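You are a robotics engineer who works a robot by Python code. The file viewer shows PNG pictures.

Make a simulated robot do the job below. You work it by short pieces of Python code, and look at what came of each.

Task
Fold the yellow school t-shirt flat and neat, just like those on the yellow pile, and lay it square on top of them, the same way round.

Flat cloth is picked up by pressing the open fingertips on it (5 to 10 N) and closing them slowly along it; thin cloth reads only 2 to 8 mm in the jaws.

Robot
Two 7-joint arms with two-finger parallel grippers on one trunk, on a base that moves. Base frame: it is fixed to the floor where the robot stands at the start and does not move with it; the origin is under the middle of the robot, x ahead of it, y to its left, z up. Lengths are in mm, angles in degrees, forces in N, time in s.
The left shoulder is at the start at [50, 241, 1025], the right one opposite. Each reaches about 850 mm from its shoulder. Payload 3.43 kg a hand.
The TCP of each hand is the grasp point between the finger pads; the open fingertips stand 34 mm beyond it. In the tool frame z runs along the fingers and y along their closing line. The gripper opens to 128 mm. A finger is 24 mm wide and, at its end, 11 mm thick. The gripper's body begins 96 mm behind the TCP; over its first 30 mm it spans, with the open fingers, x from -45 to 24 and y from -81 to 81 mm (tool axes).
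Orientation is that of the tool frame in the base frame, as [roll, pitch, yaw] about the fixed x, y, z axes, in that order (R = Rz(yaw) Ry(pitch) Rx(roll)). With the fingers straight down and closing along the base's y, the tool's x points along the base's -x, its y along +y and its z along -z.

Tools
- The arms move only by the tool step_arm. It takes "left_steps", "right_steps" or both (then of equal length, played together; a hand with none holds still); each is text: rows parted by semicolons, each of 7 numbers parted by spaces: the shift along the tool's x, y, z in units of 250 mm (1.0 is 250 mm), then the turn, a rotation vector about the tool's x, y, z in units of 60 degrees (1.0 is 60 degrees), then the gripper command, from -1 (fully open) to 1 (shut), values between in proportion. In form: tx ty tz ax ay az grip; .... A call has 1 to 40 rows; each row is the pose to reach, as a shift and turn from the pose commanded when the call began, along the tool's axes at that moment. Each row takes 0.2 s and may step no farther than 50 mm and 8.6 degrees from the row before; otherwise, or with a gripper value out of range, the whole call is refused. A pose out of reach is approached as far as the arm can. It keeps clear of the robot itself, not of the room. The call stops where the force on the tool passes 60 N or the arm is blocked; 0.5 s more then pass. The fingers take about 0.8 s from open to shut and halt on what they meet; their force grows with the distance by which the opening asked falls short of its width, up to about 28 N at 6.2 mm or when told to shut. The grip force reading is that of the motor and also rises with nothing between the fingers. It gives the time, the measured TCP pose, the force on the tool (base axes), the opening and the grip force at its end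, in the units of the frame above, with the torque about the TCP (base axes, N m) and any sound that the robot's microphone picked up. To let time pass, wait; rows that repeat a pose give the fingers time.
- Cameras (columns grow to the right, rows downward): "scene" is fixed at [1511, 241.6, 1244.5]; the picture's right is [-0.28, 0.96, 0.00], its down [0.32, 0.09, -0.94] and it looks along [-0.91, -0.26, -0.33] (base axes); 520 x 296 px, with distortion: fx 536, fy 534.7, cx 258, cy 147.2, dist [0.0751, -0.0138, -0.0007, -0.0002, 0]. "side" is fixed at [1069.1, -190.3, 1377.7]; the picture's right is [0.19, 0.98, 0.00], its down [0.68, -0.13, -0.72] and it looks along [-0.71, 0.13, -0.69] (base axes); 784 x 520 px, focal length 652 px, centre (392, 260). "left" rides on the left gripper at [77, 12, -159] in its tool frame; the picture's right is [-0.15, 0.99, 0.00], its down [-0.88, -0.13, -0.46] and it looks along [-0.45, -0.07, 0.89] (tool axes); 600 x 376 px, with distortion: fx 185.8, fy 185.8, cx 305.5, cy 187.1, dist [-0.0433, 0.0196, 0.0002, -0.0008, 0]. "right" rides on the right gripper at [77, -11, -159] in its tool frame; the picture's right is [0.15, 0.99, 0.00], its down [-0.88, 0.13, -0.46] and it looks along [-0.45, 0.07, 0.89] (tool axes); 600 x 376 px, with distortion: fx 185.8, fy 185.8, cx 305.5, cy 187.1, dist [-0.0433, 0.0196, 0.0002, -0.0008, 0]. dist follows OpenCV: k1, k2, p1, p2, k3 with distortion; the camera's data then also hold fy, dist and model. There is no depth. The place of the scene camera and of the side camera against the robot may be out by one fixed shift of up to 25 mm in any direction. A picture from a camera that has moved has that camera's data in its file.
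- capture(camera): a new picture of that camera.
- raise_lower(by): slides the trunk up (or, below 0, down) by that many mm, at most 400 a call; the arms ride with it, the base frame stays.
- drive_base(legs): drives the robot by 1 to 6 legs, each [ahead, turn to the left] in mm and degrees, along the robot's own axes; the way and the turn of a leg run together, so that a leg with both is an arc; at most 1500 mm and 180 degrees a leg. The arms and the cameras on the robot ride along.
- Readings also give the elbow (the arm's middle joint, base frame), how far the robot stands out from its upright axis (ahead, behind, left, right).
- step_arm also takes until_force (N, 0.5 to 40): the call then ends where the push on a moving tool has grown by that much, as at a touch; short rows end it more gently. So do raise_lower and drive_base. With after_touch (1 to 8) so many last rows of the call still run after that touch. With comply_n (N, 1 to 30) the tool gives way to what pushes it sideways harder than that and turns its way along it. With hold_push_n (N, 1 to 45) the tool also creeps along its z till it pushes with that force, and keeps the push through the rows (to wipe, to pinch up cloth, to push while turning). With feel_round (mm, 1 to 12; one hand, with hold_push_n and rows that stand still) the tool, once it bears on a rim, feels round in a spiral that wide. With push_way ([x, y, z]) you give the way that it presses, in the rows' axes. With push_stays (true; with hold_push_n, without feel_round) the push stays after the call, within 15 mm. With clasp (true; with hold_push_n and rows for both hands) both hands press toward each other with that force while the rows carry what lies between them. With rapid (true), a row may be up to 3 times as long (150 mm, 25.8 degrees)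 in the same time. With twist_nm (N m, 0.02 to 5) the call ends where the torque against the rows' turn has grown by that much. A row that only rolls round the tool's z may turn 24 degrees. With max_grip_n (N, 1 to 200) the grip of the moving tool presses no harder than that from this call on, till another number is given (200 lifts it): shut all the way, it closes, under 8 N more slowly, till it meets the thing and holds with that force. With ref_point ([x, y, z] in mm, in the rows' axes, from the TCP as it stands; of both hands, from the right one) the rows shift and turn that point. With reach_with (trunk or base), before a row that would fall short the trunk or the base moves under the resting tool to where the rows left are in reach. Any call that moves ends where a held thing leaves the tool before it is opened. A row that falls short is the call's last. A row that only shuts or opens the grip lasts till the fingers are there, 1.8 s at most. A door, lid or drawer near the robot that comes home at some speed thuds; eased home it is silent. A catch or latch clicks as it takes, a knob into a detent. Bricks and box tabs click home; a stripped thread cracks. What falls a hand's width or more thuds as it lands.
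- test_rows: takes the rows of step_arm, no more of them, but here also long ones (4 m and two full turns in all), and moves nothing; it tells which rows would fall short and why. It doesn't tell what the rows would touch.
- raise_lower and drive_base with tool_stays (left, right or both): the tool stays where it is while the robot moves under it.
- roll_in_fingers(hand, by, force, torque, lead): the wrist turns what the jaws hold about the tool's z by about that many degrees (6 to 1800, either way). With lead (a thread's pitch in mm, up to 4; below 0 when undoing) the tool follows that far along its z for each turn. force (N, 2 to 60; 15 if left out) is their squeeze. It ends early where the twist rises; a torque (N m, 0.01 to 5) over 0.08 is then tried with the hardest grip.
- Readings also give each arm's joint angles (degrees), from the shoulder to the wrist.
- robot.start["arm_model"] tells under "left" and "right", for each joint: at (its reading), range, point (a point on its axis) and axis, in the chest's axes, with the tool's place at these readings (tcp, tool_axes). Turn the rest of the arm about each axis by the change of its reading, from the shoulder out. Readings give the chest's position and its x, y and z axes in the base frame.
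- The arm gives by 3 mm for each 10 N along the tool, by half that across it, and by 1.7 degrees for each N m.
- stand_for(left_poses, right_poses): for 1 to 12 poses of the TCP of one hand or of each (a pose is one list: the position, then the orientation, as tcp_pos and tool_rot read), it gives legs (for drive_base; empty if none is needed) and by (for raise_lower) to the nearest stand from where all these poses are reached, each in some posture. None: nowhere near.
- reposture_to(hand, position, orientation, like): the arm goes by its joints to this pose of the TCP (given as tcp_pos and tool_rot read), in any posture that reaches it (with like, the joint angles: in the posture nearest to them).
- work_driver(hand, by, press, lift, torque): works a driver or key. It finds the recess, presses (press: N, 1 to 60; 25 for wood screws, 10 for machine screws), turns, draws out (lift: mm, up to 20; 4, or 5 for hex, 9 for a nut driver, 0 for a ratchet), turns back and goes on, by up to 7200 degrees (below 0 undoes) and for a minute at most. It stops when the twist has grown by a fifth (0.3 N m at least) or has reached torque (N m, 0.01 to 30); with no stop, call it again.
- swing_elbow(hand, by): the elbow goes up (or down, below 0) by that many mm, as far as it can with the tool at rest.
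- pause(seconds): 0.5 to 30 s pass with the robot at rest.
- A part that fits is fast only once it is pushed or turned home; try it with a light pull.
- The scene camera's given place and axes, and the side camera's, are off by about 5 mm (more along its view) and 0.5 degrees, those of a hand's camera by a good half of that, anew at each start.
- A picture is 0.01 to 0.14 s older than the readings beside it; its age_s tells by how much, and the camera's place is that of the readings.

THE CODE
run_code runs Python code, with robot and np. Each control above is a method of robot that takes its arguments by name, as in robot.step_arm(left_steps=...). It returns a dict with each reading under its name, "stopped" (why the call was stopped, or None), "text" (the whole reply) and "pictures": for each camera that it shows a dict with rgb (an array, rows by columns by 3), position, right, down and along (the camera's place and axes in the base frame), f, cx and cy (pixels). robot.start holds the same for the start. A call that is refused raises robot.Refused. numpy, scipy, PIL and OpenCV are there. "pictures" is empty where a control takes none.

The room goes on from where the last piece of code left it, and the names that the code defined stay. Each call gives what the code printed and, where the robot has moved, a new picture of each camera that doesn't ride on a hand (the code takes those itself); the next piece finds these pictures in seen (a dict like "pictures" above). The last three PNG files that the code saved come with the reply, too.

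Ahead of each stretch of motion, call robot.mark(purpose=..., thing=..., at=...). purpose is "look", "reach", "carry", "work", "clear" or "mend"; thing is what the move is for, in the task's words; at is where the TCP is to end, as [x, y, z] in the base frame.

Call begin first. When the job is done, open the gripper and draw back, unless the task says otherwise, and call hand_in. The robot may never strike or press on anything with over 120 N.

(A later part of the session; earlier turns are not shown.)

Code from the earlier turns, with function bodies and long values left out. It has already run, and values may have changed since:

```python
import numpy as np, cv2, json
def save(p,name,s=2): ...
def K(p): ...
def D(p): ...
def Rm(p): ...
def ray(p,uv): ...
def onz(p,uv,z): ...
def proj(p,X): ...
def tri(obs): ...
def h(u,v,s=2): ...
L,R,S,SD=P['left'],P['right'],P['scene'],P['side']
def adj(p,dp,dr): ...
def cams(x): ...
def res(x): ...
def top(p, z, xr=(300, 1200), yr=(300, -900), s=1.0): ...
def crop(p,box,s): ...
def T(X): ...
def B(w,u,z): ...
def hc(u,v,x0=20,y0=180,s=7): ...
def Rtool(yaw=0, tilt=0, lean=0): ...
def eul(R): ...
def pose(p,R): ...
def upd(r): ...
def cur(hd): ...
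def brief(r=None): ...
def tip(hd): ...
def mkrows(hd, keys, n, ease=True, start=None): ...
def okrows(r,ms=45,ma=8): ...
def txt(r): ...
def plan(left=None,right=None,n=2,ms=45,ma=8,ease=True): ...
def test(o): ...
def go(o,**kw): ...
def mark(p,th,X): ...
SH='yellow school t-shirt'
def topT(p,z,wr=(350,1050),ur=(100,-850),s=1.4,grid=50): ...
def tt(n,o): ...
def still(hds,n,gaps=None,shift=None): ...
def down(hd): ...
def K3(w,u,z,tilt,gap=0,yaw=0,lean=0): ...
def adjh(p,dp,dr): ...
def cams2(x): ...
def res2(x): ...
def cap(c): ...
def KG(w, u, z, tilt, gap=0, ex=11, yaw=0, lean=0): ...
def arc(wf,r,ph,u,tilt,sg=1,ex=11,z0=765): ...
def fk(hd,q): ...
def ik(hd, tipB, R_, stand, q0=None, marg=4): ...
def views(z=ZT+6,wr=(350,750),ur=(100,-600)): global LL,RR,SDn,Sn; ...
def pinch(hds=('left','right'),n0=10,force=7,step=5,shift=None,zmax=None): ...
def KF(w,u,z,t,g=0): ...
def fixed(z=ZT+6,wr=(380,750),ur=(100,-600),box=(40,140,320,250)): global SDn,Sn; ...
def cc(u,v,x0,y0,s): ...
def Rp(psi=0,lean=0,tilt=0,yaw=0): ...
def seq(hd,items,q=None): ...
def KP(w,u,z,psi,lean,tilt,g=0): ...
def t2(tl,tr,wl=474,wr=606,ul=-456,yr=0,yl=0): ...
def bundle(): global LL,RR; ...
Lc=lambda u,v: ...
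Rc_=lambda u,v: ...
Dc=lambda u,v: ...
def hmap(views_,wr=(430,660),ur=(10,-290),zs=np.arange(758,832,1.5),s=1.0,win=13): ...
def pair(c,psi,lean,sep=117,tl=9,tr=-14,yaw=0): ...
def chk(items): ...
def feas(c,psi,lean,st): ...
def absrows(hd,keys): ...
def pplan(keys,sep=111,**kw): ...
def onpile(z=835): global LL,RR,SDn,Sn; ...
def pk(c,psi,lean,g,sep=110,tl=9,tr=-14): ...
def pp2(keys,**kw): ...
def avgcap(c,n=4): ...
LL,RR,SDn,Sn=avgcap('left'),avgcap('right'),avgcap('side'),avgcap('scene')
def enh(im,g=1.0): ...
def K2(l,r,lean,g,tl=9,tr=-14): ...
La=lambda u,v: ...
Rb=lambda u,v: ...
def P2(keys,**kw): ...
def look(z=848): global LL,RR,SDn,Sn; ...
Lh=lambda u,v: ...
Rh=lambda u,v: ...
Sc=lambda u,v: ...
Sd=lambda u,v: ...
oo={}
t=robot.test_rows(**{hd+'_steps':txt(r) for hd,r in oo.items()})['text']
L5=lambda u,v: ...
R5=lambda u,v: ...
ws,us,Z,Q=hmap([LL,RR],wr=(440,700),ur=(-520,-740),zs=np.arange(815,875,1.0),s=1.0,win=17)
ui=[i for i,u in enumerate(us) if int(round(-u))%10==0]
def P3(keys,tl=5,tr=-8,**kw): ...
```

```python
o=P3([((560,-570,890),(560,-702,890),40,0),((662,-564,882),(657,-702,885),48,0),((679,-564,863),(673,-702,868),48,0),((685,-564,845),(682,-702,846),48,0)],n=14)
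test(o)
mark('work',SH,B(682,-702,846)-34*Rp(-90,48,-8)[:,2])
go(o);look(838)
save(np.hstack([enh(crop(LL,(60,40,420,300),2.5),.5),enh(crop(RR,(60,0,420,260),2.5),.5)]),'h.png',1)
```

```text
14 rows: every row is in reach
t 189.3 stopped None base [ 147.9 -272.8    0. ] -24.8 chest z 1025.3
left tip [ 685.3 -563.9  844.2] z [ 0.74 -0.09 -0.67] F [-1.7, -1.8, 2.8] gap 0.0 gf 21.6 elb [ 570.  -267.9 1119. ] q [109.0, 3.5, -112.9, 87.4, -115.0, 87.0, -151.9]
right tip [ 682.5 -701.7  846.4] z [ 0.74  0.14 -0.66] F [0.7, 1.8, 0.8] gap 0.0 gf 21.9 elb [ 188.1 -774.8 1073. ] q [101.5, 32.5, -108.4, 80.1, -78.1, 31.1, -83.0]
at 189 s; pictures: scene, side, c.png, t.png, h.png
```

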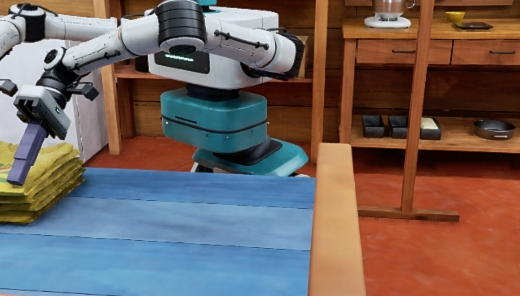

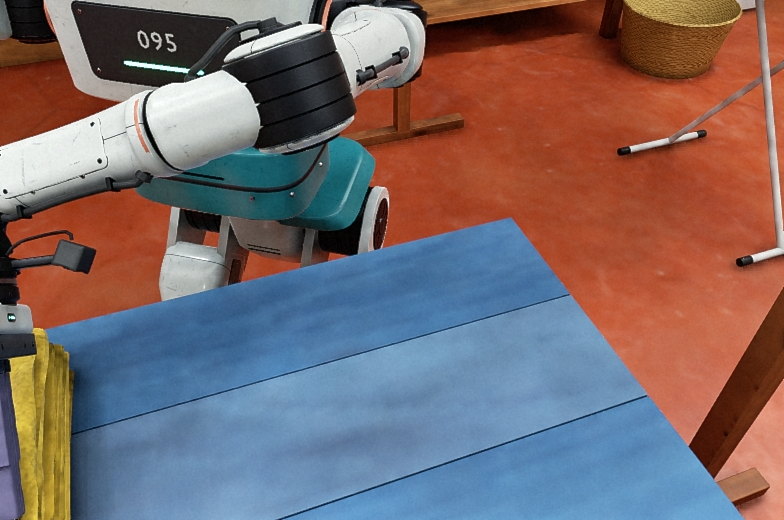

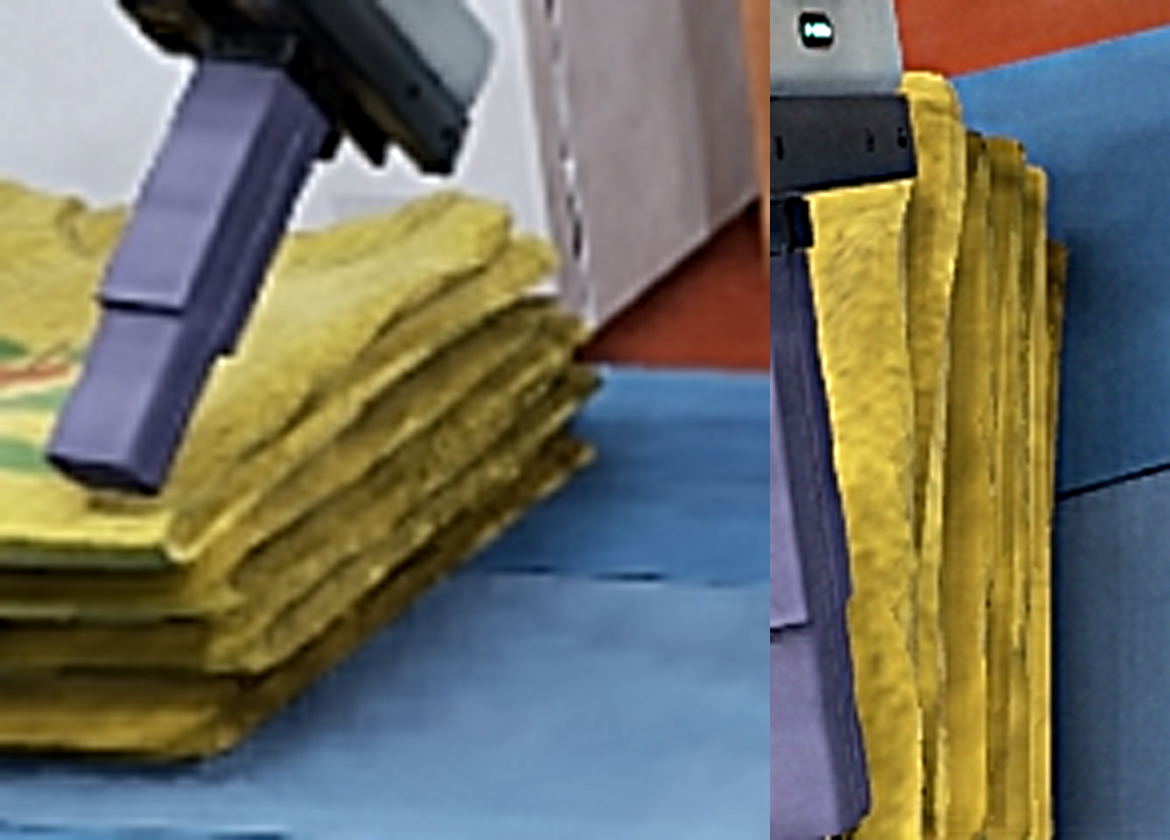

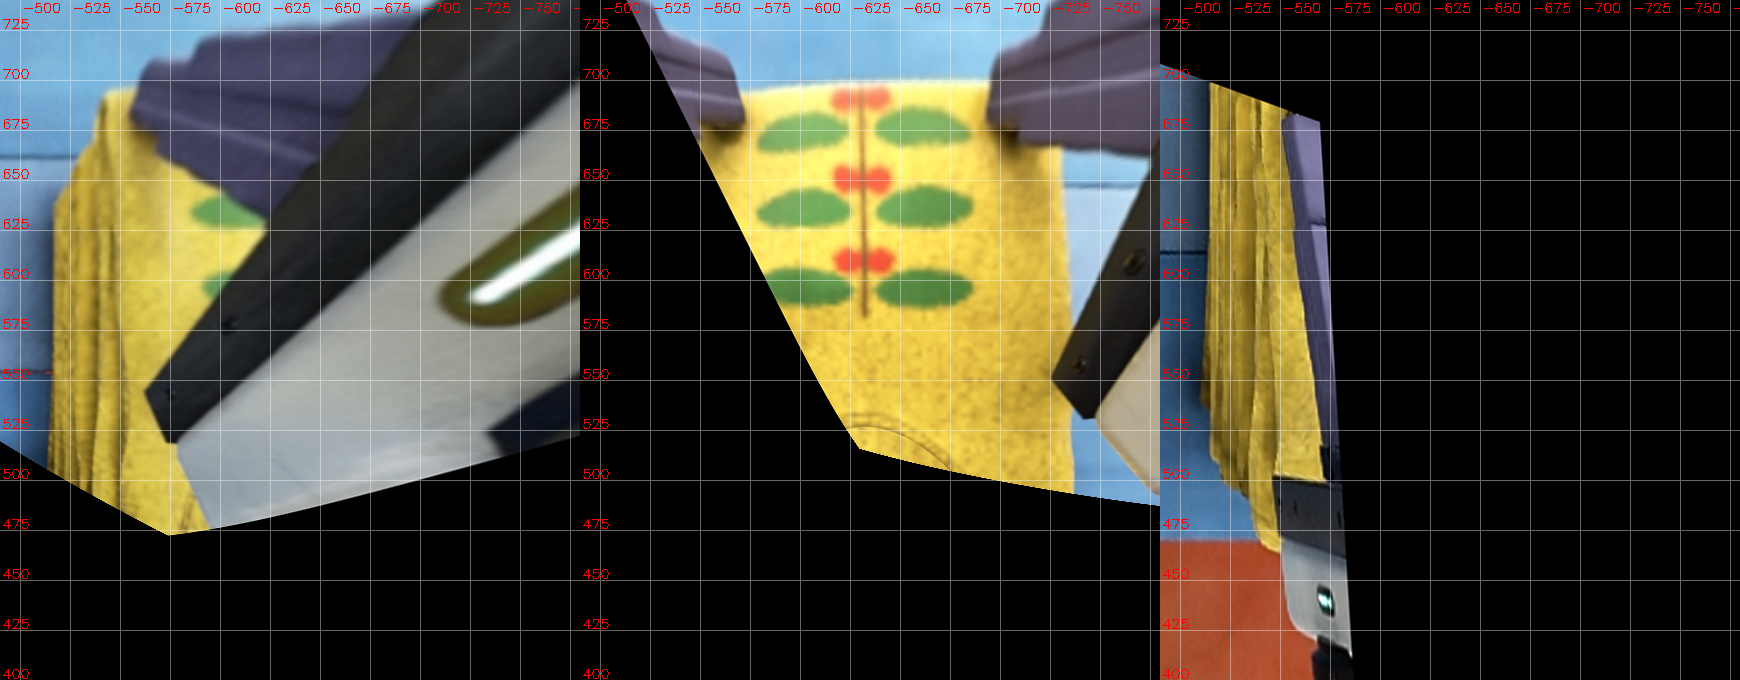

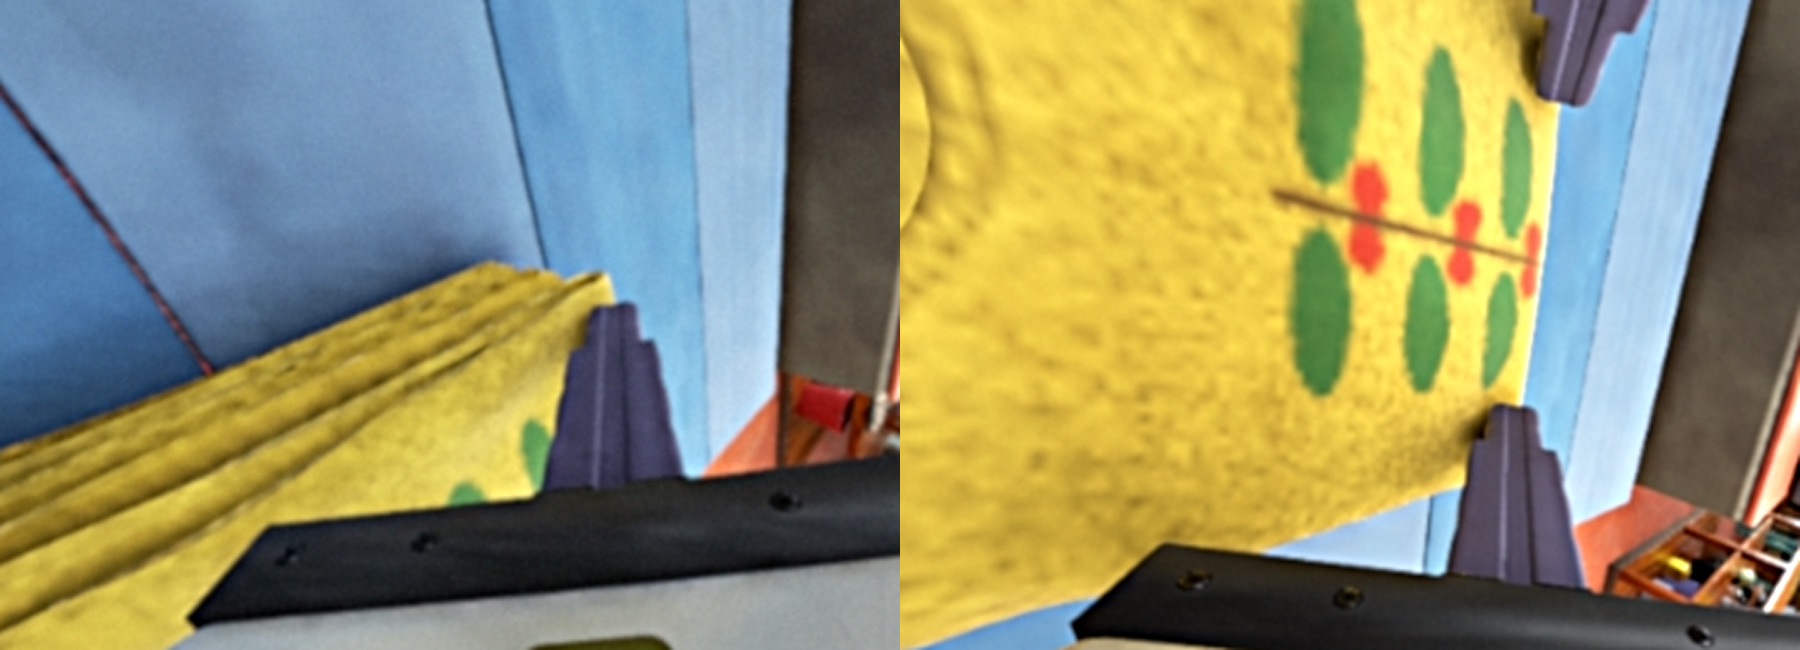

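```python
mark('work',SH,B(682,-702,841)-34*Rp(-90,48,-8)[:,2])
oo={}
for hd,w,u,z,tl,u2 in(('left',685,-564,841,5,-556),('right',682,-702,842,-8,-712)):
    ks=[(B(w,u,z+1),Rp(-90,48,tl),0),(B(w,u,z-.5),Rp(-90,48,tl),0),(B(w,u,z-.5),Rp(-90,48,tl),0),(B(w,u,z-.5),Rp(-90,48,tl),0)]
    for f,dw,zz in[(0,0,848),(0,1,862),(.15,10,876),(.45,32,884),(.8,60,884),(1,80,880),(1,86,877)]:
        ks.append((B(w-dw,u+(u2-u)*f,zz),Rp(-90,48-10*f,tl),0))
    oo[hd]=absrows(hd,ks)
test(oo);go(oo);look(840)
save(np.hstack([enh(crop(LL,(100,40,460,300),2.5),.5),enh(crop(RR,(100,0,460,260),2.5),.5)]),'h.png',1)
```

```text
11 rows: every row is in reach
t 192.0 stopped None base [ 147.9 -272.8    0. ] -24.8 chest z 1024.5
left tip [ 598.7 -556.2  876.6] z [ 0.62 -0.09 -0.78] F [-0.4, 0.5, 1.9] gap 0.0 gf 21.4 elb [ 560.2 -266.2 1144. ] q [113.4, 3.0, -103.3, 93.0, -102.3, 92.9, -149.9]
right tip [ 595.7 -712.6  876.9] z [ 0.61  0.14 -0.78] F [1.3, 0.9, -1.1] gap 0.0 gf 22.2 elb [ 133.2 -787.7 1105. ] q [111.0, 41.9, -108.9, 90.2, -72.5, 46.9, -83.3]
at 192 s; pictures: scene, side, c.png, t.png, h.png
```

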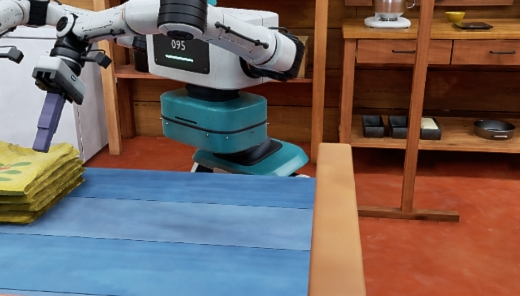

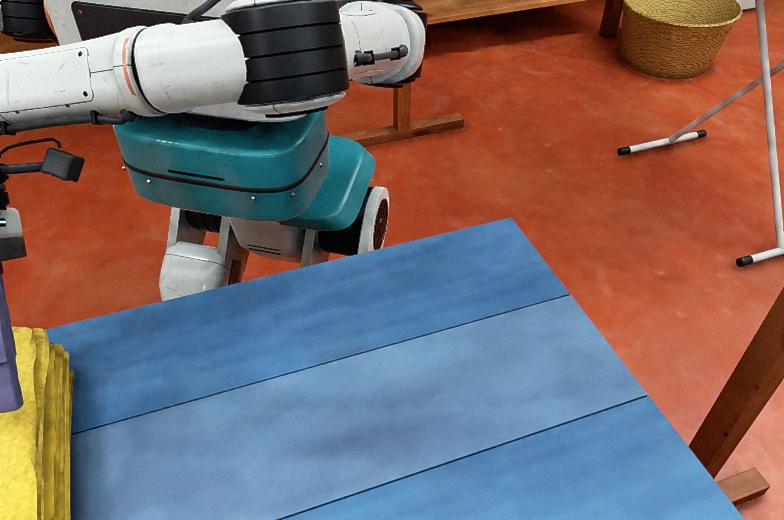

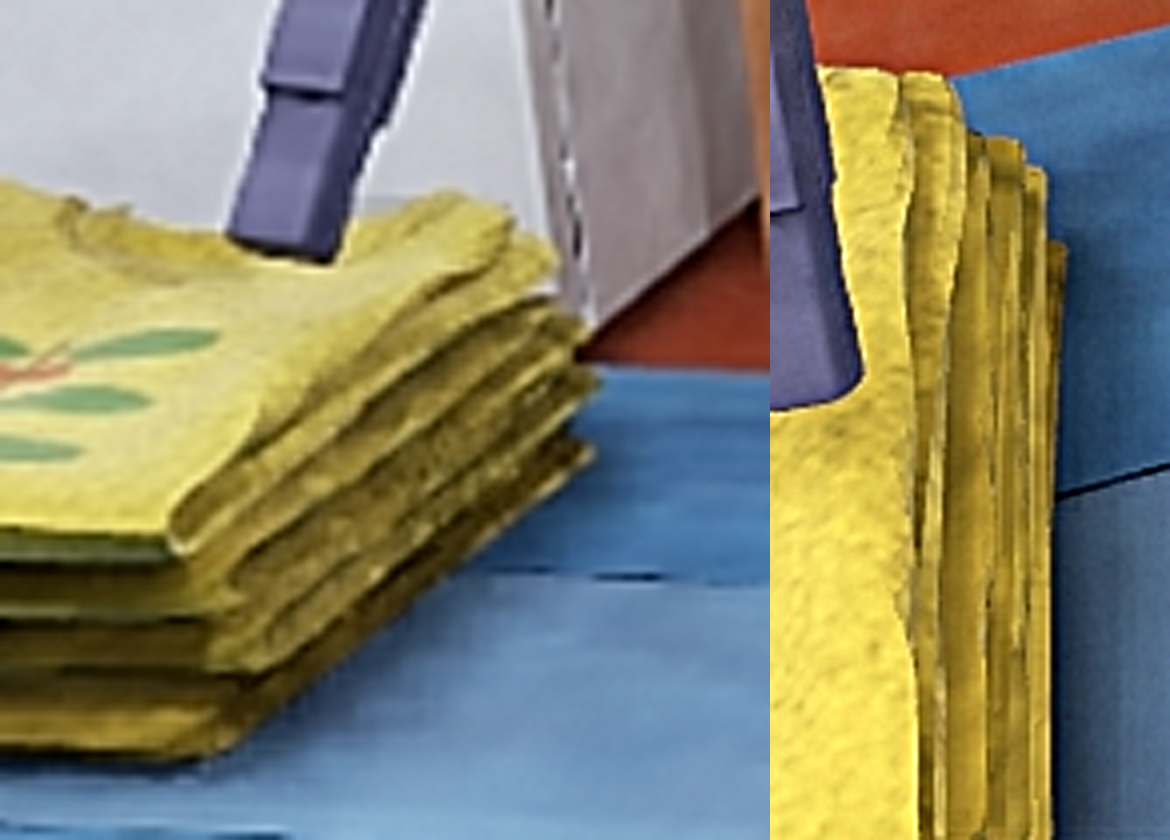

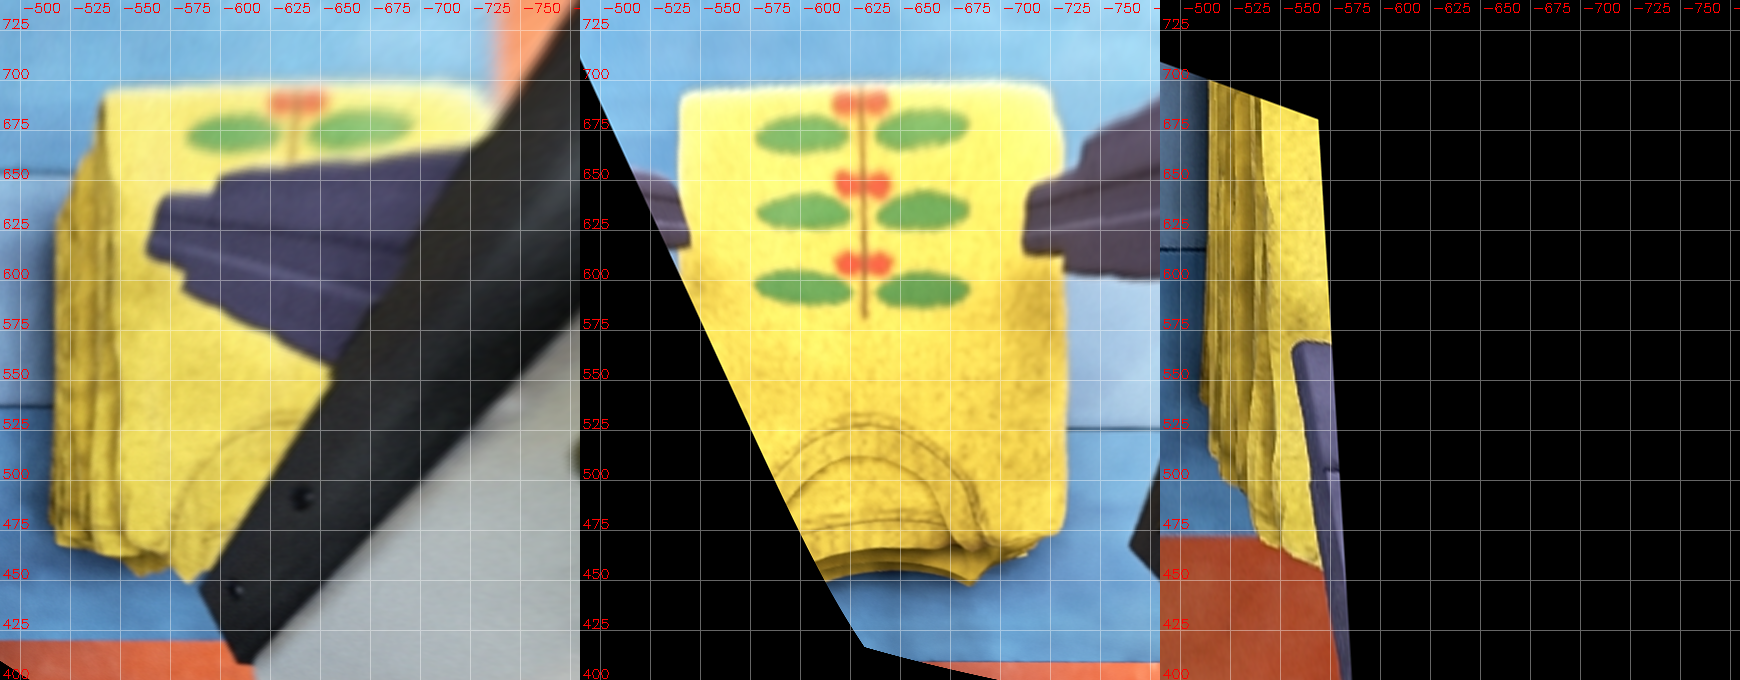

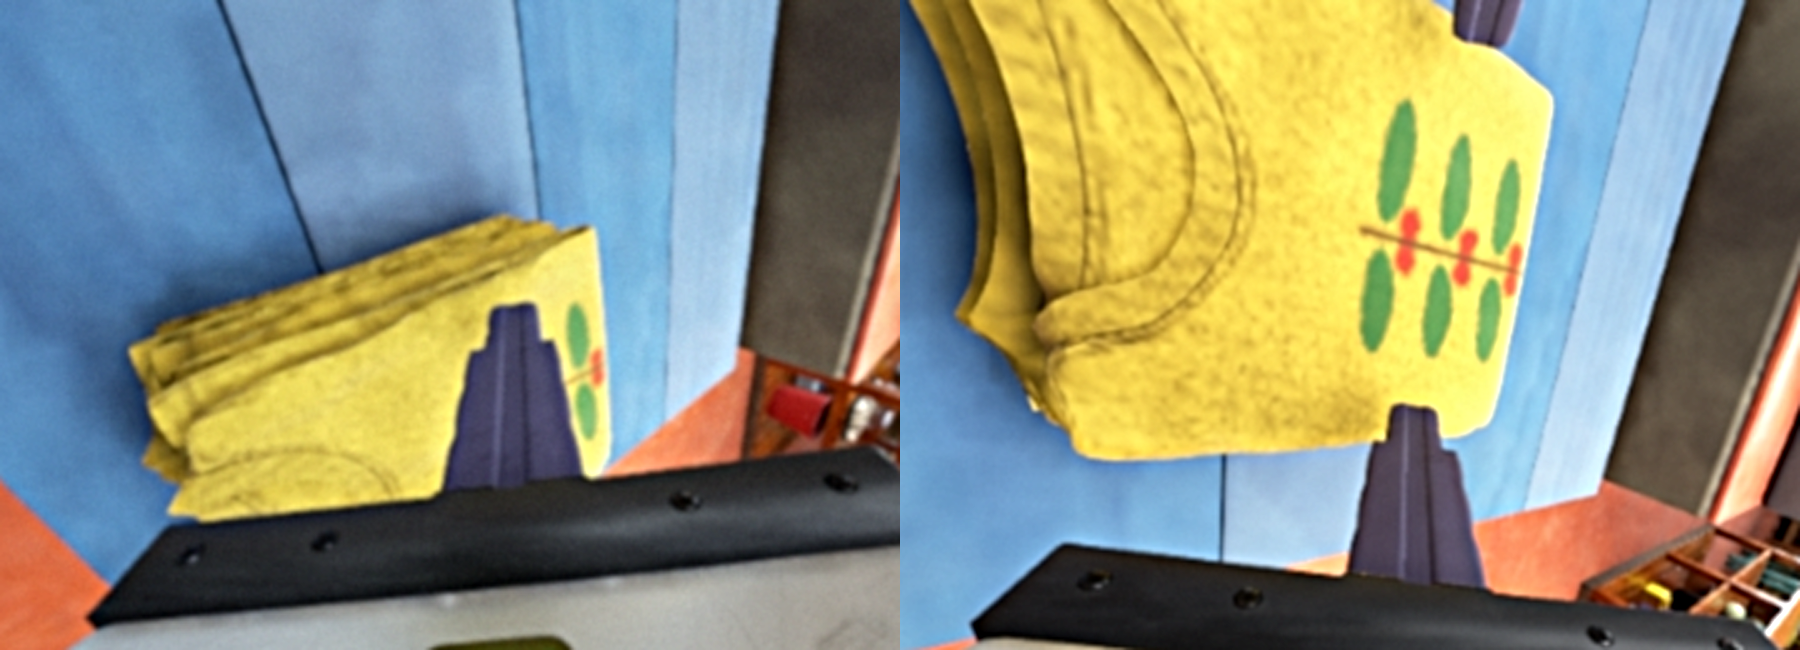

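```python
oo={}
for hd,tl,us_ in(('left',5,(-556,-558,-563)),('right',-8,(-714,-715,-711))):
    u1,u2,u3=us_
    seq=[(602,u1,868,38),(605,u1,853,38),(606,u1,843,38),(606,u1,840,38),(606,u1,840,38),(606,u1,847,38),(603,u1,861,37),(586,u1,871,34),(562,u2,871,31),(548,u2,862,29),(546,u2,849,28),(546,u2,840,28),(546,u2,837.5,28),(546,u2,837.5,28),(546,u2,845,28),(543,u2,859,27),(526,u2,869,25),(503,u3,869,22),(490,u3,860,20),(487,u3,847,20),(486,u3,836,20),(485,u3,832,20),(485,u3,832,20),(485,u3,839,20),(485,u3,854,20),(487,u3,872,21),(492,u3,886,22),(495,u3,892,22)]
    oo[hd]=absrows(hd,[(B(w,u,z),Rp(-90,ln,tl),0) for w,u,z,ln in seq])
test(oo)
t=robot.test_rows(**{hd+'_steps':txt(r) for hd,r in oo.items()})['text']
if 'every row' in t:
    mark('work',SH,B(495,-711,892)-34*Rp(-90,22,-8)[:,2])
    go(oo);look(838)
    save(np.hstack([enh(crop(LL,(200,60,420,280),4),.6),enh(crop(RR,(200,0,420,220),4),.6)]),'h.png',1)
```

```text
28 rows: every row is in reach
t 198.0 stopped None base [ 147.9 -272.8    0. ] -24.8 chest z 1024.5
left tip [ 495.1 -562.9  892.6] z [ 0.37 -0.08 -0.93] F [-1.4, -1.4, -0.2] gap 0.0 gf 21.9 elb [ 549.4 -281.6 1142. ] q [112.3, -0.5, -91.3, 89.8, -88.4, 96.7, -147.6]
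right tip [ 495.  -710.1  892.2] z [ 0.37  0.14 -0.92] F [1.1, 0.6, -2.3] gap 0.0 gf 22.3 elb [  98.7 -787.9 1128. ] q [119.0, 46.8, -108.9, 95.5, -66.3, 68.3, -80.5]
at 198 s; pictures: scene, side, c.png, t.png, h.png
```

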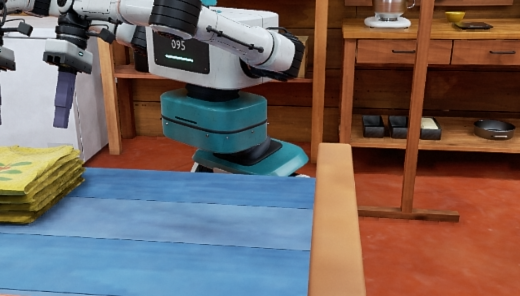

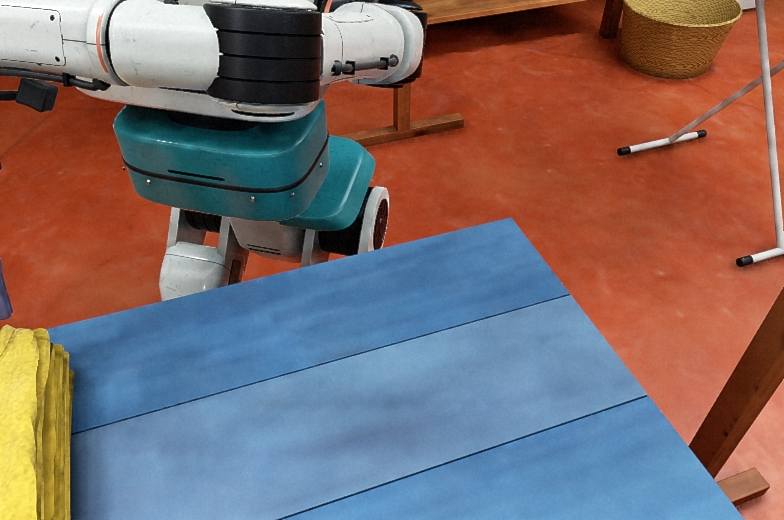

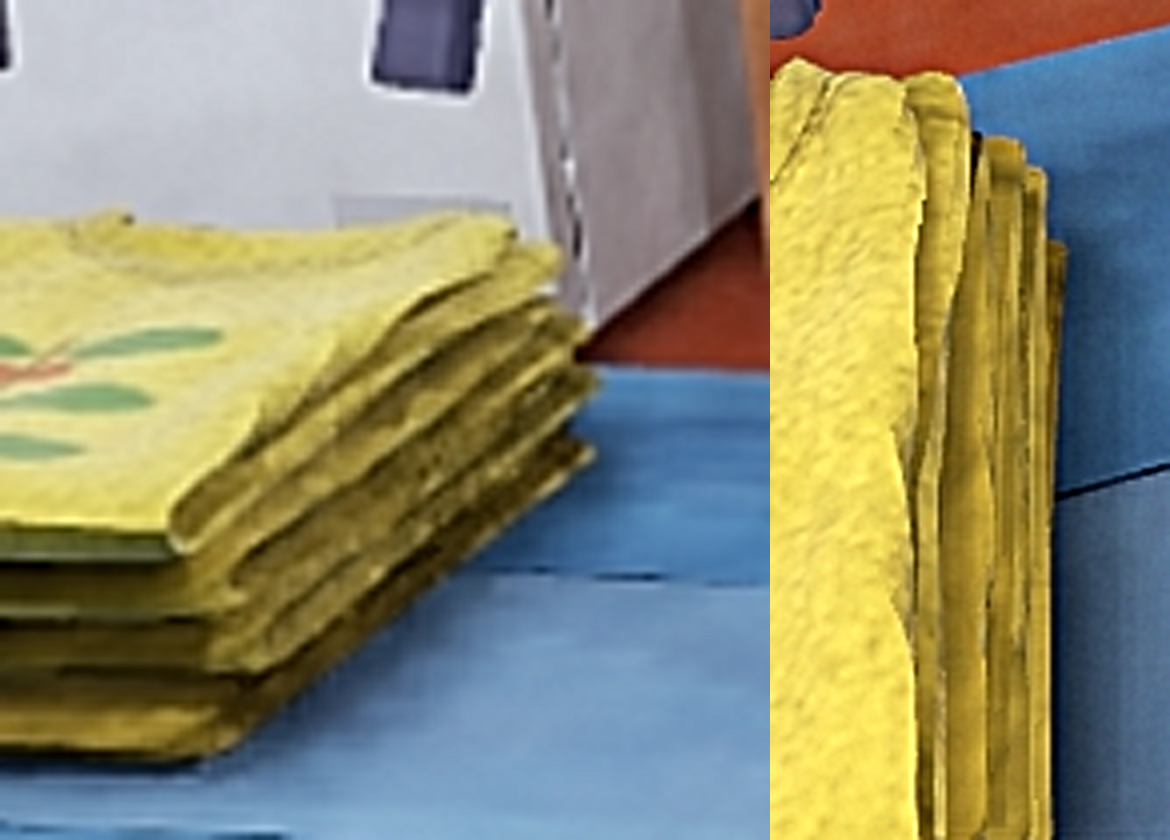

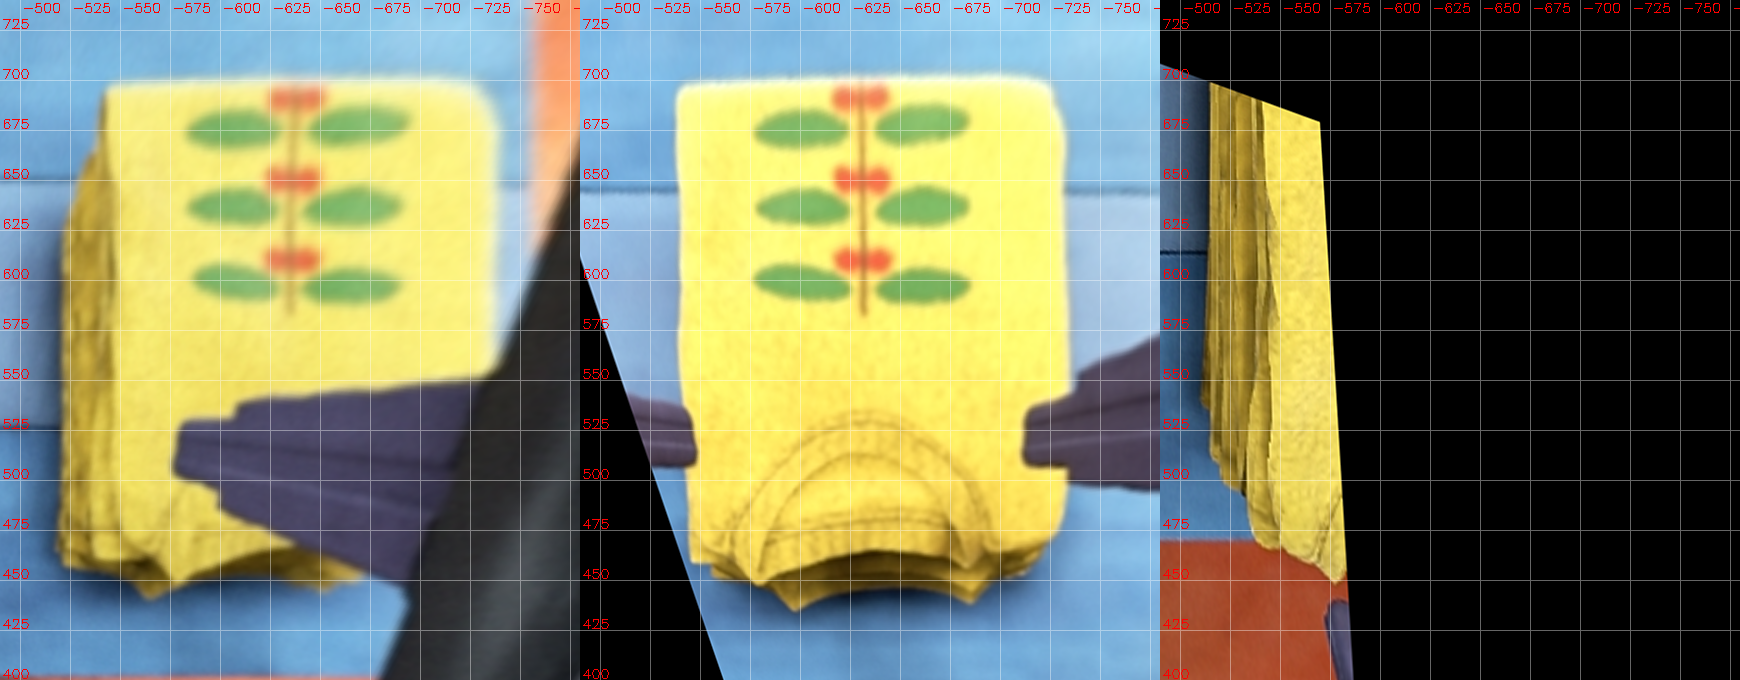

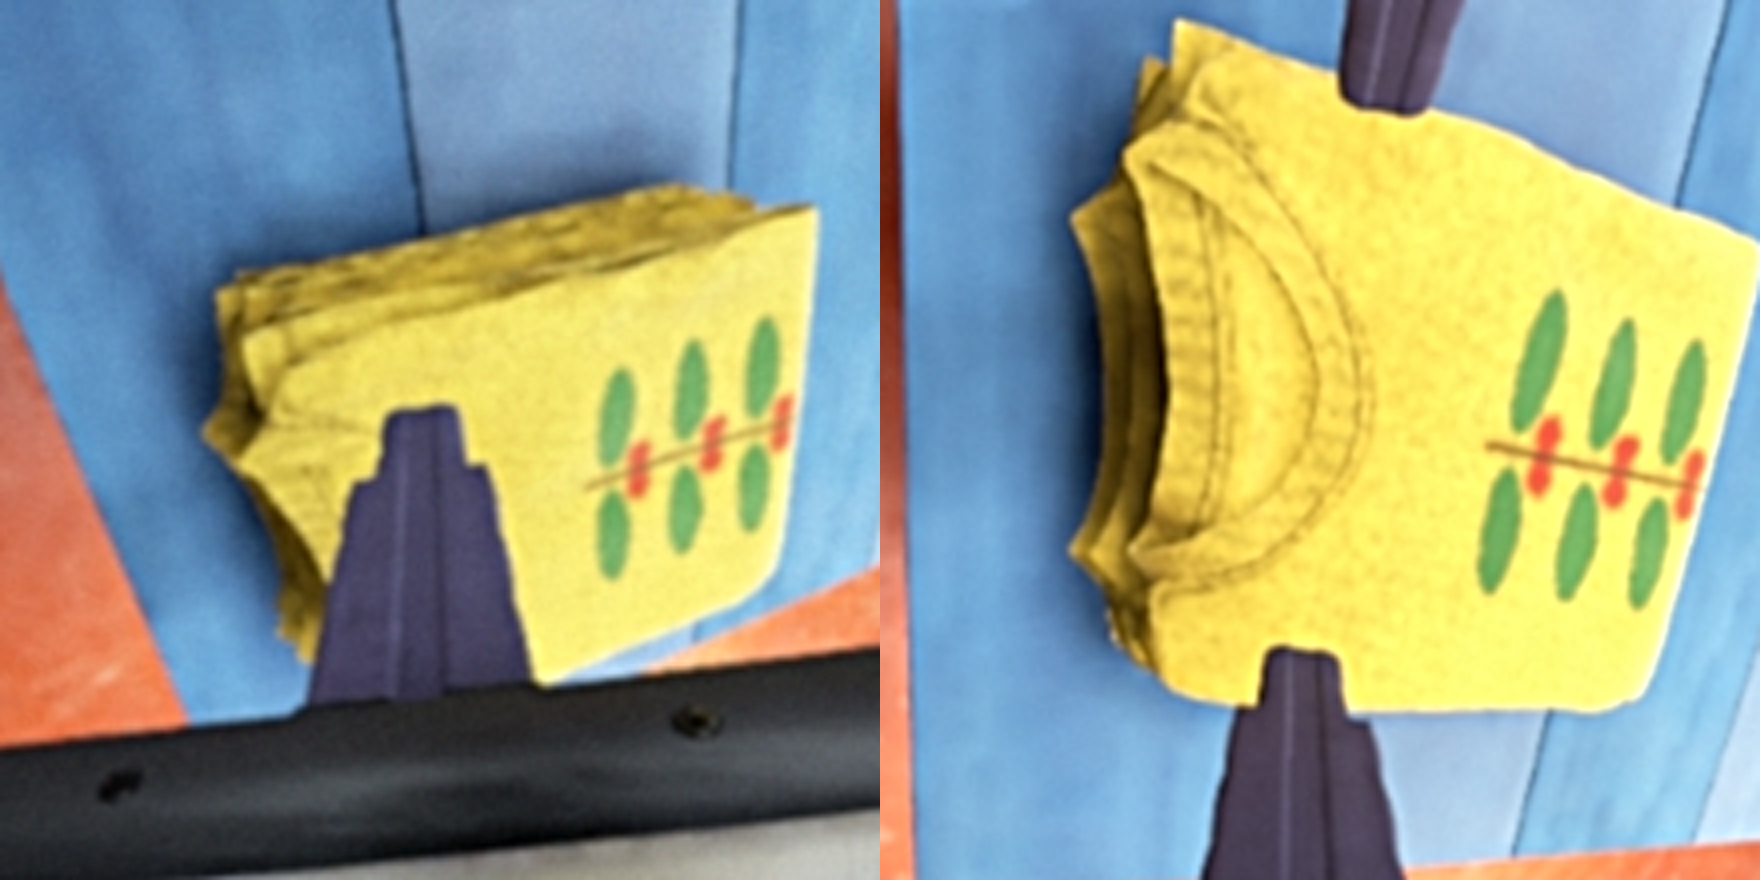

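```python
L6=lambda u,v: cc(u,v,200,60,4); R6=lambda u,v: cc(u-880,v,200,0,4)
tt('red1',[(LL,L6(638,470)),(RR,R6(1544,457))])
tt('red2',[(LL,L6(712,444)),(RR,R6(1620,472))])
tt('red3',[(LL,L6(782,423)),(RR,R6(1689,486))])
tt('leaf L1',[(LL,L6(617,416)),(RR,R6(1539,360))])
tt('leaf R1',[(LL,L6(614,535)),(RR,R6(1499,532))])
tt('leaf L3',[(LL,L6(763,367)),(RR,R6(1685,402))])
tt('leaf R3',[(LL,L6(754,490)),(RR,R6(1648,553))])
tt('far right',[(LL,L6(775,570)),(RR,R6(1642,695))])
tt('far left',[(LL,L6(818,206)),(Sn,Sc(168,530))])
tt('collar tip L',[(LL,L6(236,462)),(RR,R6(1124,153))])
tt('hem L',[(LL,L6(243,338)),(RR,R6(1180,20)),(Sn,Sc(558,268))])
tt('pile tip L',[(LL,L6(202,432)),(RR,R6(1071,215))])
ws,us,Z,Q=hmap([LL,RR],wr=(440,700),ur=(-520,-740),zs=np.arange(822,862,1.0),s=1.0,win=17)
ui=[i for i,u in enumerate(us) if int(round(-u))%10==0]
print('    ',' '.join('%4d'%us[i] for i in ui))
for j,w in enumerate(ws):
    if int(round(w))%20==0: print('%4d'%w,' '.join(('%4d'%Z[j,i] if Q[j,i]>0.55 else '   .') for i in ui))
# the pile as it was at the start, beside the pile now (scene camera)
save(np.hstack([enh(crop(S,(0,125,100,235),7),.4),enh(crop(Sn,(0,125,100,235),7),.4)]),'c.png',1)
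for nm in ['L','R','L1','R1','L2','R2','L3','R3','L4','R4']:
    p=globals()[nm];print(nm,T(p['position']),proj(p,np.array([B(570,-632,815)])).round())
```

```text
red1 [ 606.3 -632.2  842.8] [array([-0., -0.]), array([0.1, 0. ])]
red2 [ 644.6 -631.6  843.8] [array([-0.1, -0. ]), array([0.1, 0. ])]
red3 [ 681.  -631.5  846.8] [array([-0.1, -0. ]), array([0.1, 0. ])]
leaf L1 [ 593.3 -601.9  845.7] [array([-0.5, -0. ]), array([0.5, 0.1])]
leaf R1 [ 594.2 -661.4  842. ] [array([-0.3, -0. ]), array([0.3, 0.1])]
leaf L3 [ 667.7 -601.6  845.5] [array([-0.2, -0. ]), array([0.2, 0. ])]
leaf R3 [ 666.2 -660.3  848.9] [array([-0.2, -0. ]), array([0.2, 0.1])]
far right [ 694.4 -722.6  841.8] [array([-0., -0.]), array([0., 0.])]
far left [ 695.8 -539.7  836.4] [array([-1.1, -1.9]), array([-1.9, -0.8])]
collar tip L [ 448.2 -578.   836.5] [array([-0.2,  0. ]), array([0.2, 0.1])]
hem L [ 463.1 -539.7  823.6] [array([-0.4, -1.3]), array([-0.2,  1.4]), array([-0.4, -0.4])]
pile tip L [ 440.8 -583.3  788.6] [array([-0.6,  0.1]), array([0.7, 0.3])]
     -520 -530 -540 -550 -560 -570 -580 -590 -600 -610 -620 -630 -640 -650 -660 -670 -680 -690 -700 -710 -720 -730
 700    .    .    .  842  842  842  843  843  843  843  844  844  844  844  844  844  844  845  845  843  841    .
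 680    .    .  846  846  852  853  851  844  840  847  847  847  847  847  849  849  851  855  854  849  847  846
 660    .    .  846  847    .    .  846  847  848  846  845  845  845  847  850  851  850    .    .    .    .  847
 640    .    .  847  848    .    .  843  842  840  844  844  843  843  843  843  842  842    .    .    .    .  846
 620    .    .    .    .    .    .  847  848  849  845  843  842  842  843  848  848  846    .    .    .    .  845
 600    .    .  848  849    .    .  847  846  844  843  843  842  842  842  841  841  841    .    .    .    .  844
 580    .    .    .    .    .    .    .  854  856  848  843  843  843  846  849  847  845    .    .    .    .    .
 560    .    .  847  847    .    .    .    .    .    .    .    .    .    .    .    .    .    .    .    .    .    .
 540    .    .    .    .    .    .    .    .    .    .    .    .    .    .    .    .    .    .    .    .    .    .
 520  853    .    .    .    .    .    .    .    .    .    .    .    .    .    .    .    .    .    .  847    .    .
 500  827    .    .    .    .    .    .    .    .    .    .    .    .    .    .    .    .    .    .    .    .    .
 480    .    .    .    .    .    .    .    .    .    .    .    .    .    .    .    .    .    .    .    .    .    .
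 460    .    .    .    .    .    .    .  837  835  834  833  832    .    .    .    .    .    .    .    .    .    .
L [ 365.3   45.4 1198.2] [[105. 251.]]
R [ 263.5 -276.3 1220.3] [[180. 222.]]
L1 [ 336.6 -157.6 1197.8] [[138. 220.]]
R1 [ 293.7 -492.3 1220.2] [[236. 202.]]
L2 [ 301.1 -119.8 1001.2] [[ 58. 214.]]
R2 [ 352.2 -464.8 1011.8] [[188. 141.]]
L3 [ 298.4 -107.9  866.9] [[ -1. 266.]]
R3 [ 378.7 -460.2  866.4] [[123. 190.]]
L4 [ 215.2 -109.2  967.4] [[ 55. 337.]]
R4 [ 295.1 -453.8  965.3] [[156. 275.]]
at 198 s; pictures: c.png
```

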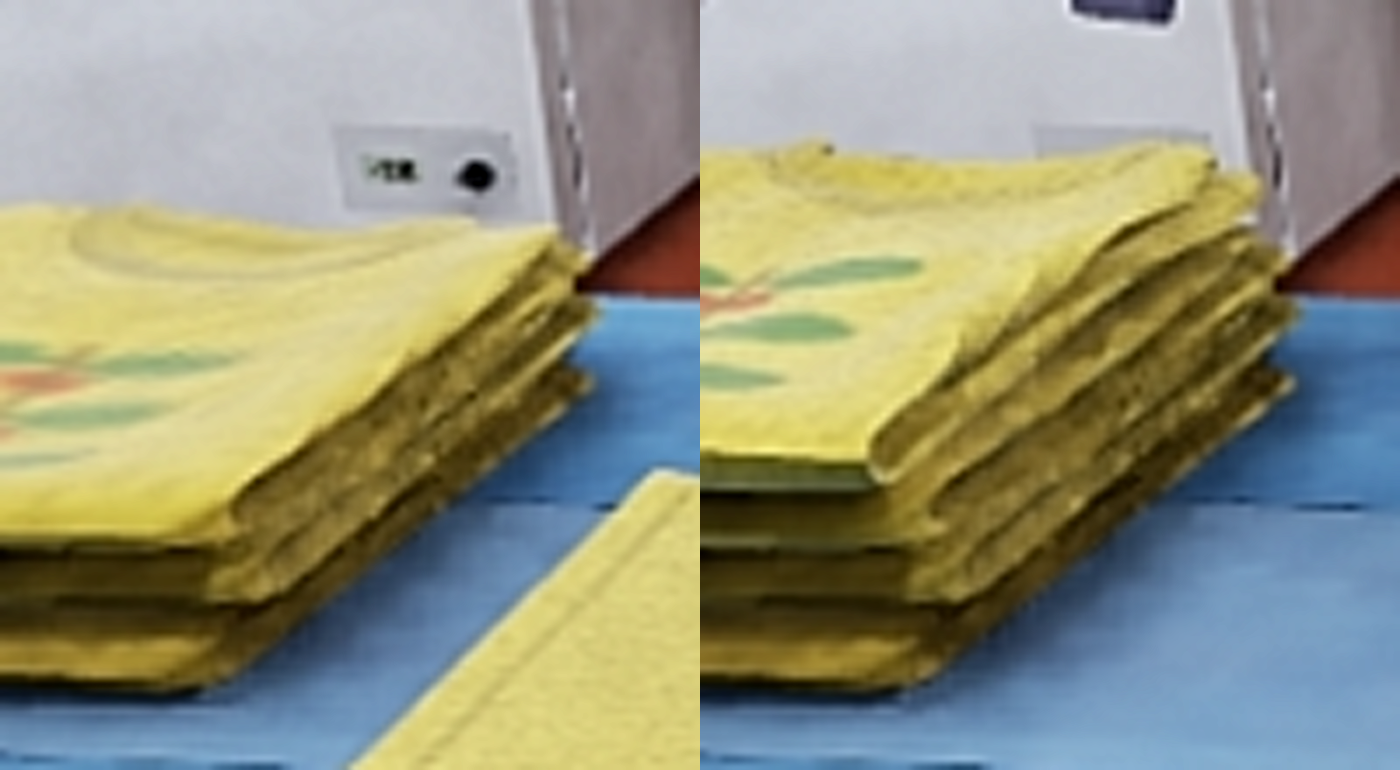

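```python
o=plan(left=[(B(470,-520,1010),Rp(-90,20,5),128)],right=[(B(460,-735,1010),Rp(-90,20,-8),128)],n=7)
test(o)
t=robot.test_rows(**{hd+'_steps':txt(r) for hd,r in o.items()})['text']
if 'every row' in t:
    mark('clear',SH,B(460,-735,1010)-34*Rp(-90,20,-8)[:,2])
    go(o);look(842)
    save(np.hstack([enh(crop(LL,(220,90,400,270),5),.5),enh(crop(RR,(220,40,400,220),5),.5)]),'h.png',1)
```

```text
7 rows: every row is in reach
t 199.8 stopped None base [ 147.9 -272.8    0. ] -24.8 chest z 1025.9
left tip [ 469.5 -519.3 1009.6] z [ 0.34 -0.09 -0.93] F [-2.9, -1.5, 0.4] gap 128.0 gf 0.1 elb [ 529.2 -239.6 1215. ] q [127.2, 3.9, -85.0, 89.4, -72.8, 102.8, -150.5]
right tip [ 459.5 -735.  1009.7] z [ 0.34  0.14 -0.93] F [0.0, 1.1, -1.5] gap 128.0 gf 0.1 elb [  81.6 -774.8 1166. ] q [129.2, 46.4, -104.6, 84.6, -58.0, 86.1, -86.8]
at 200 s; pictures: scene, side, c.png, t.png, h.png
```

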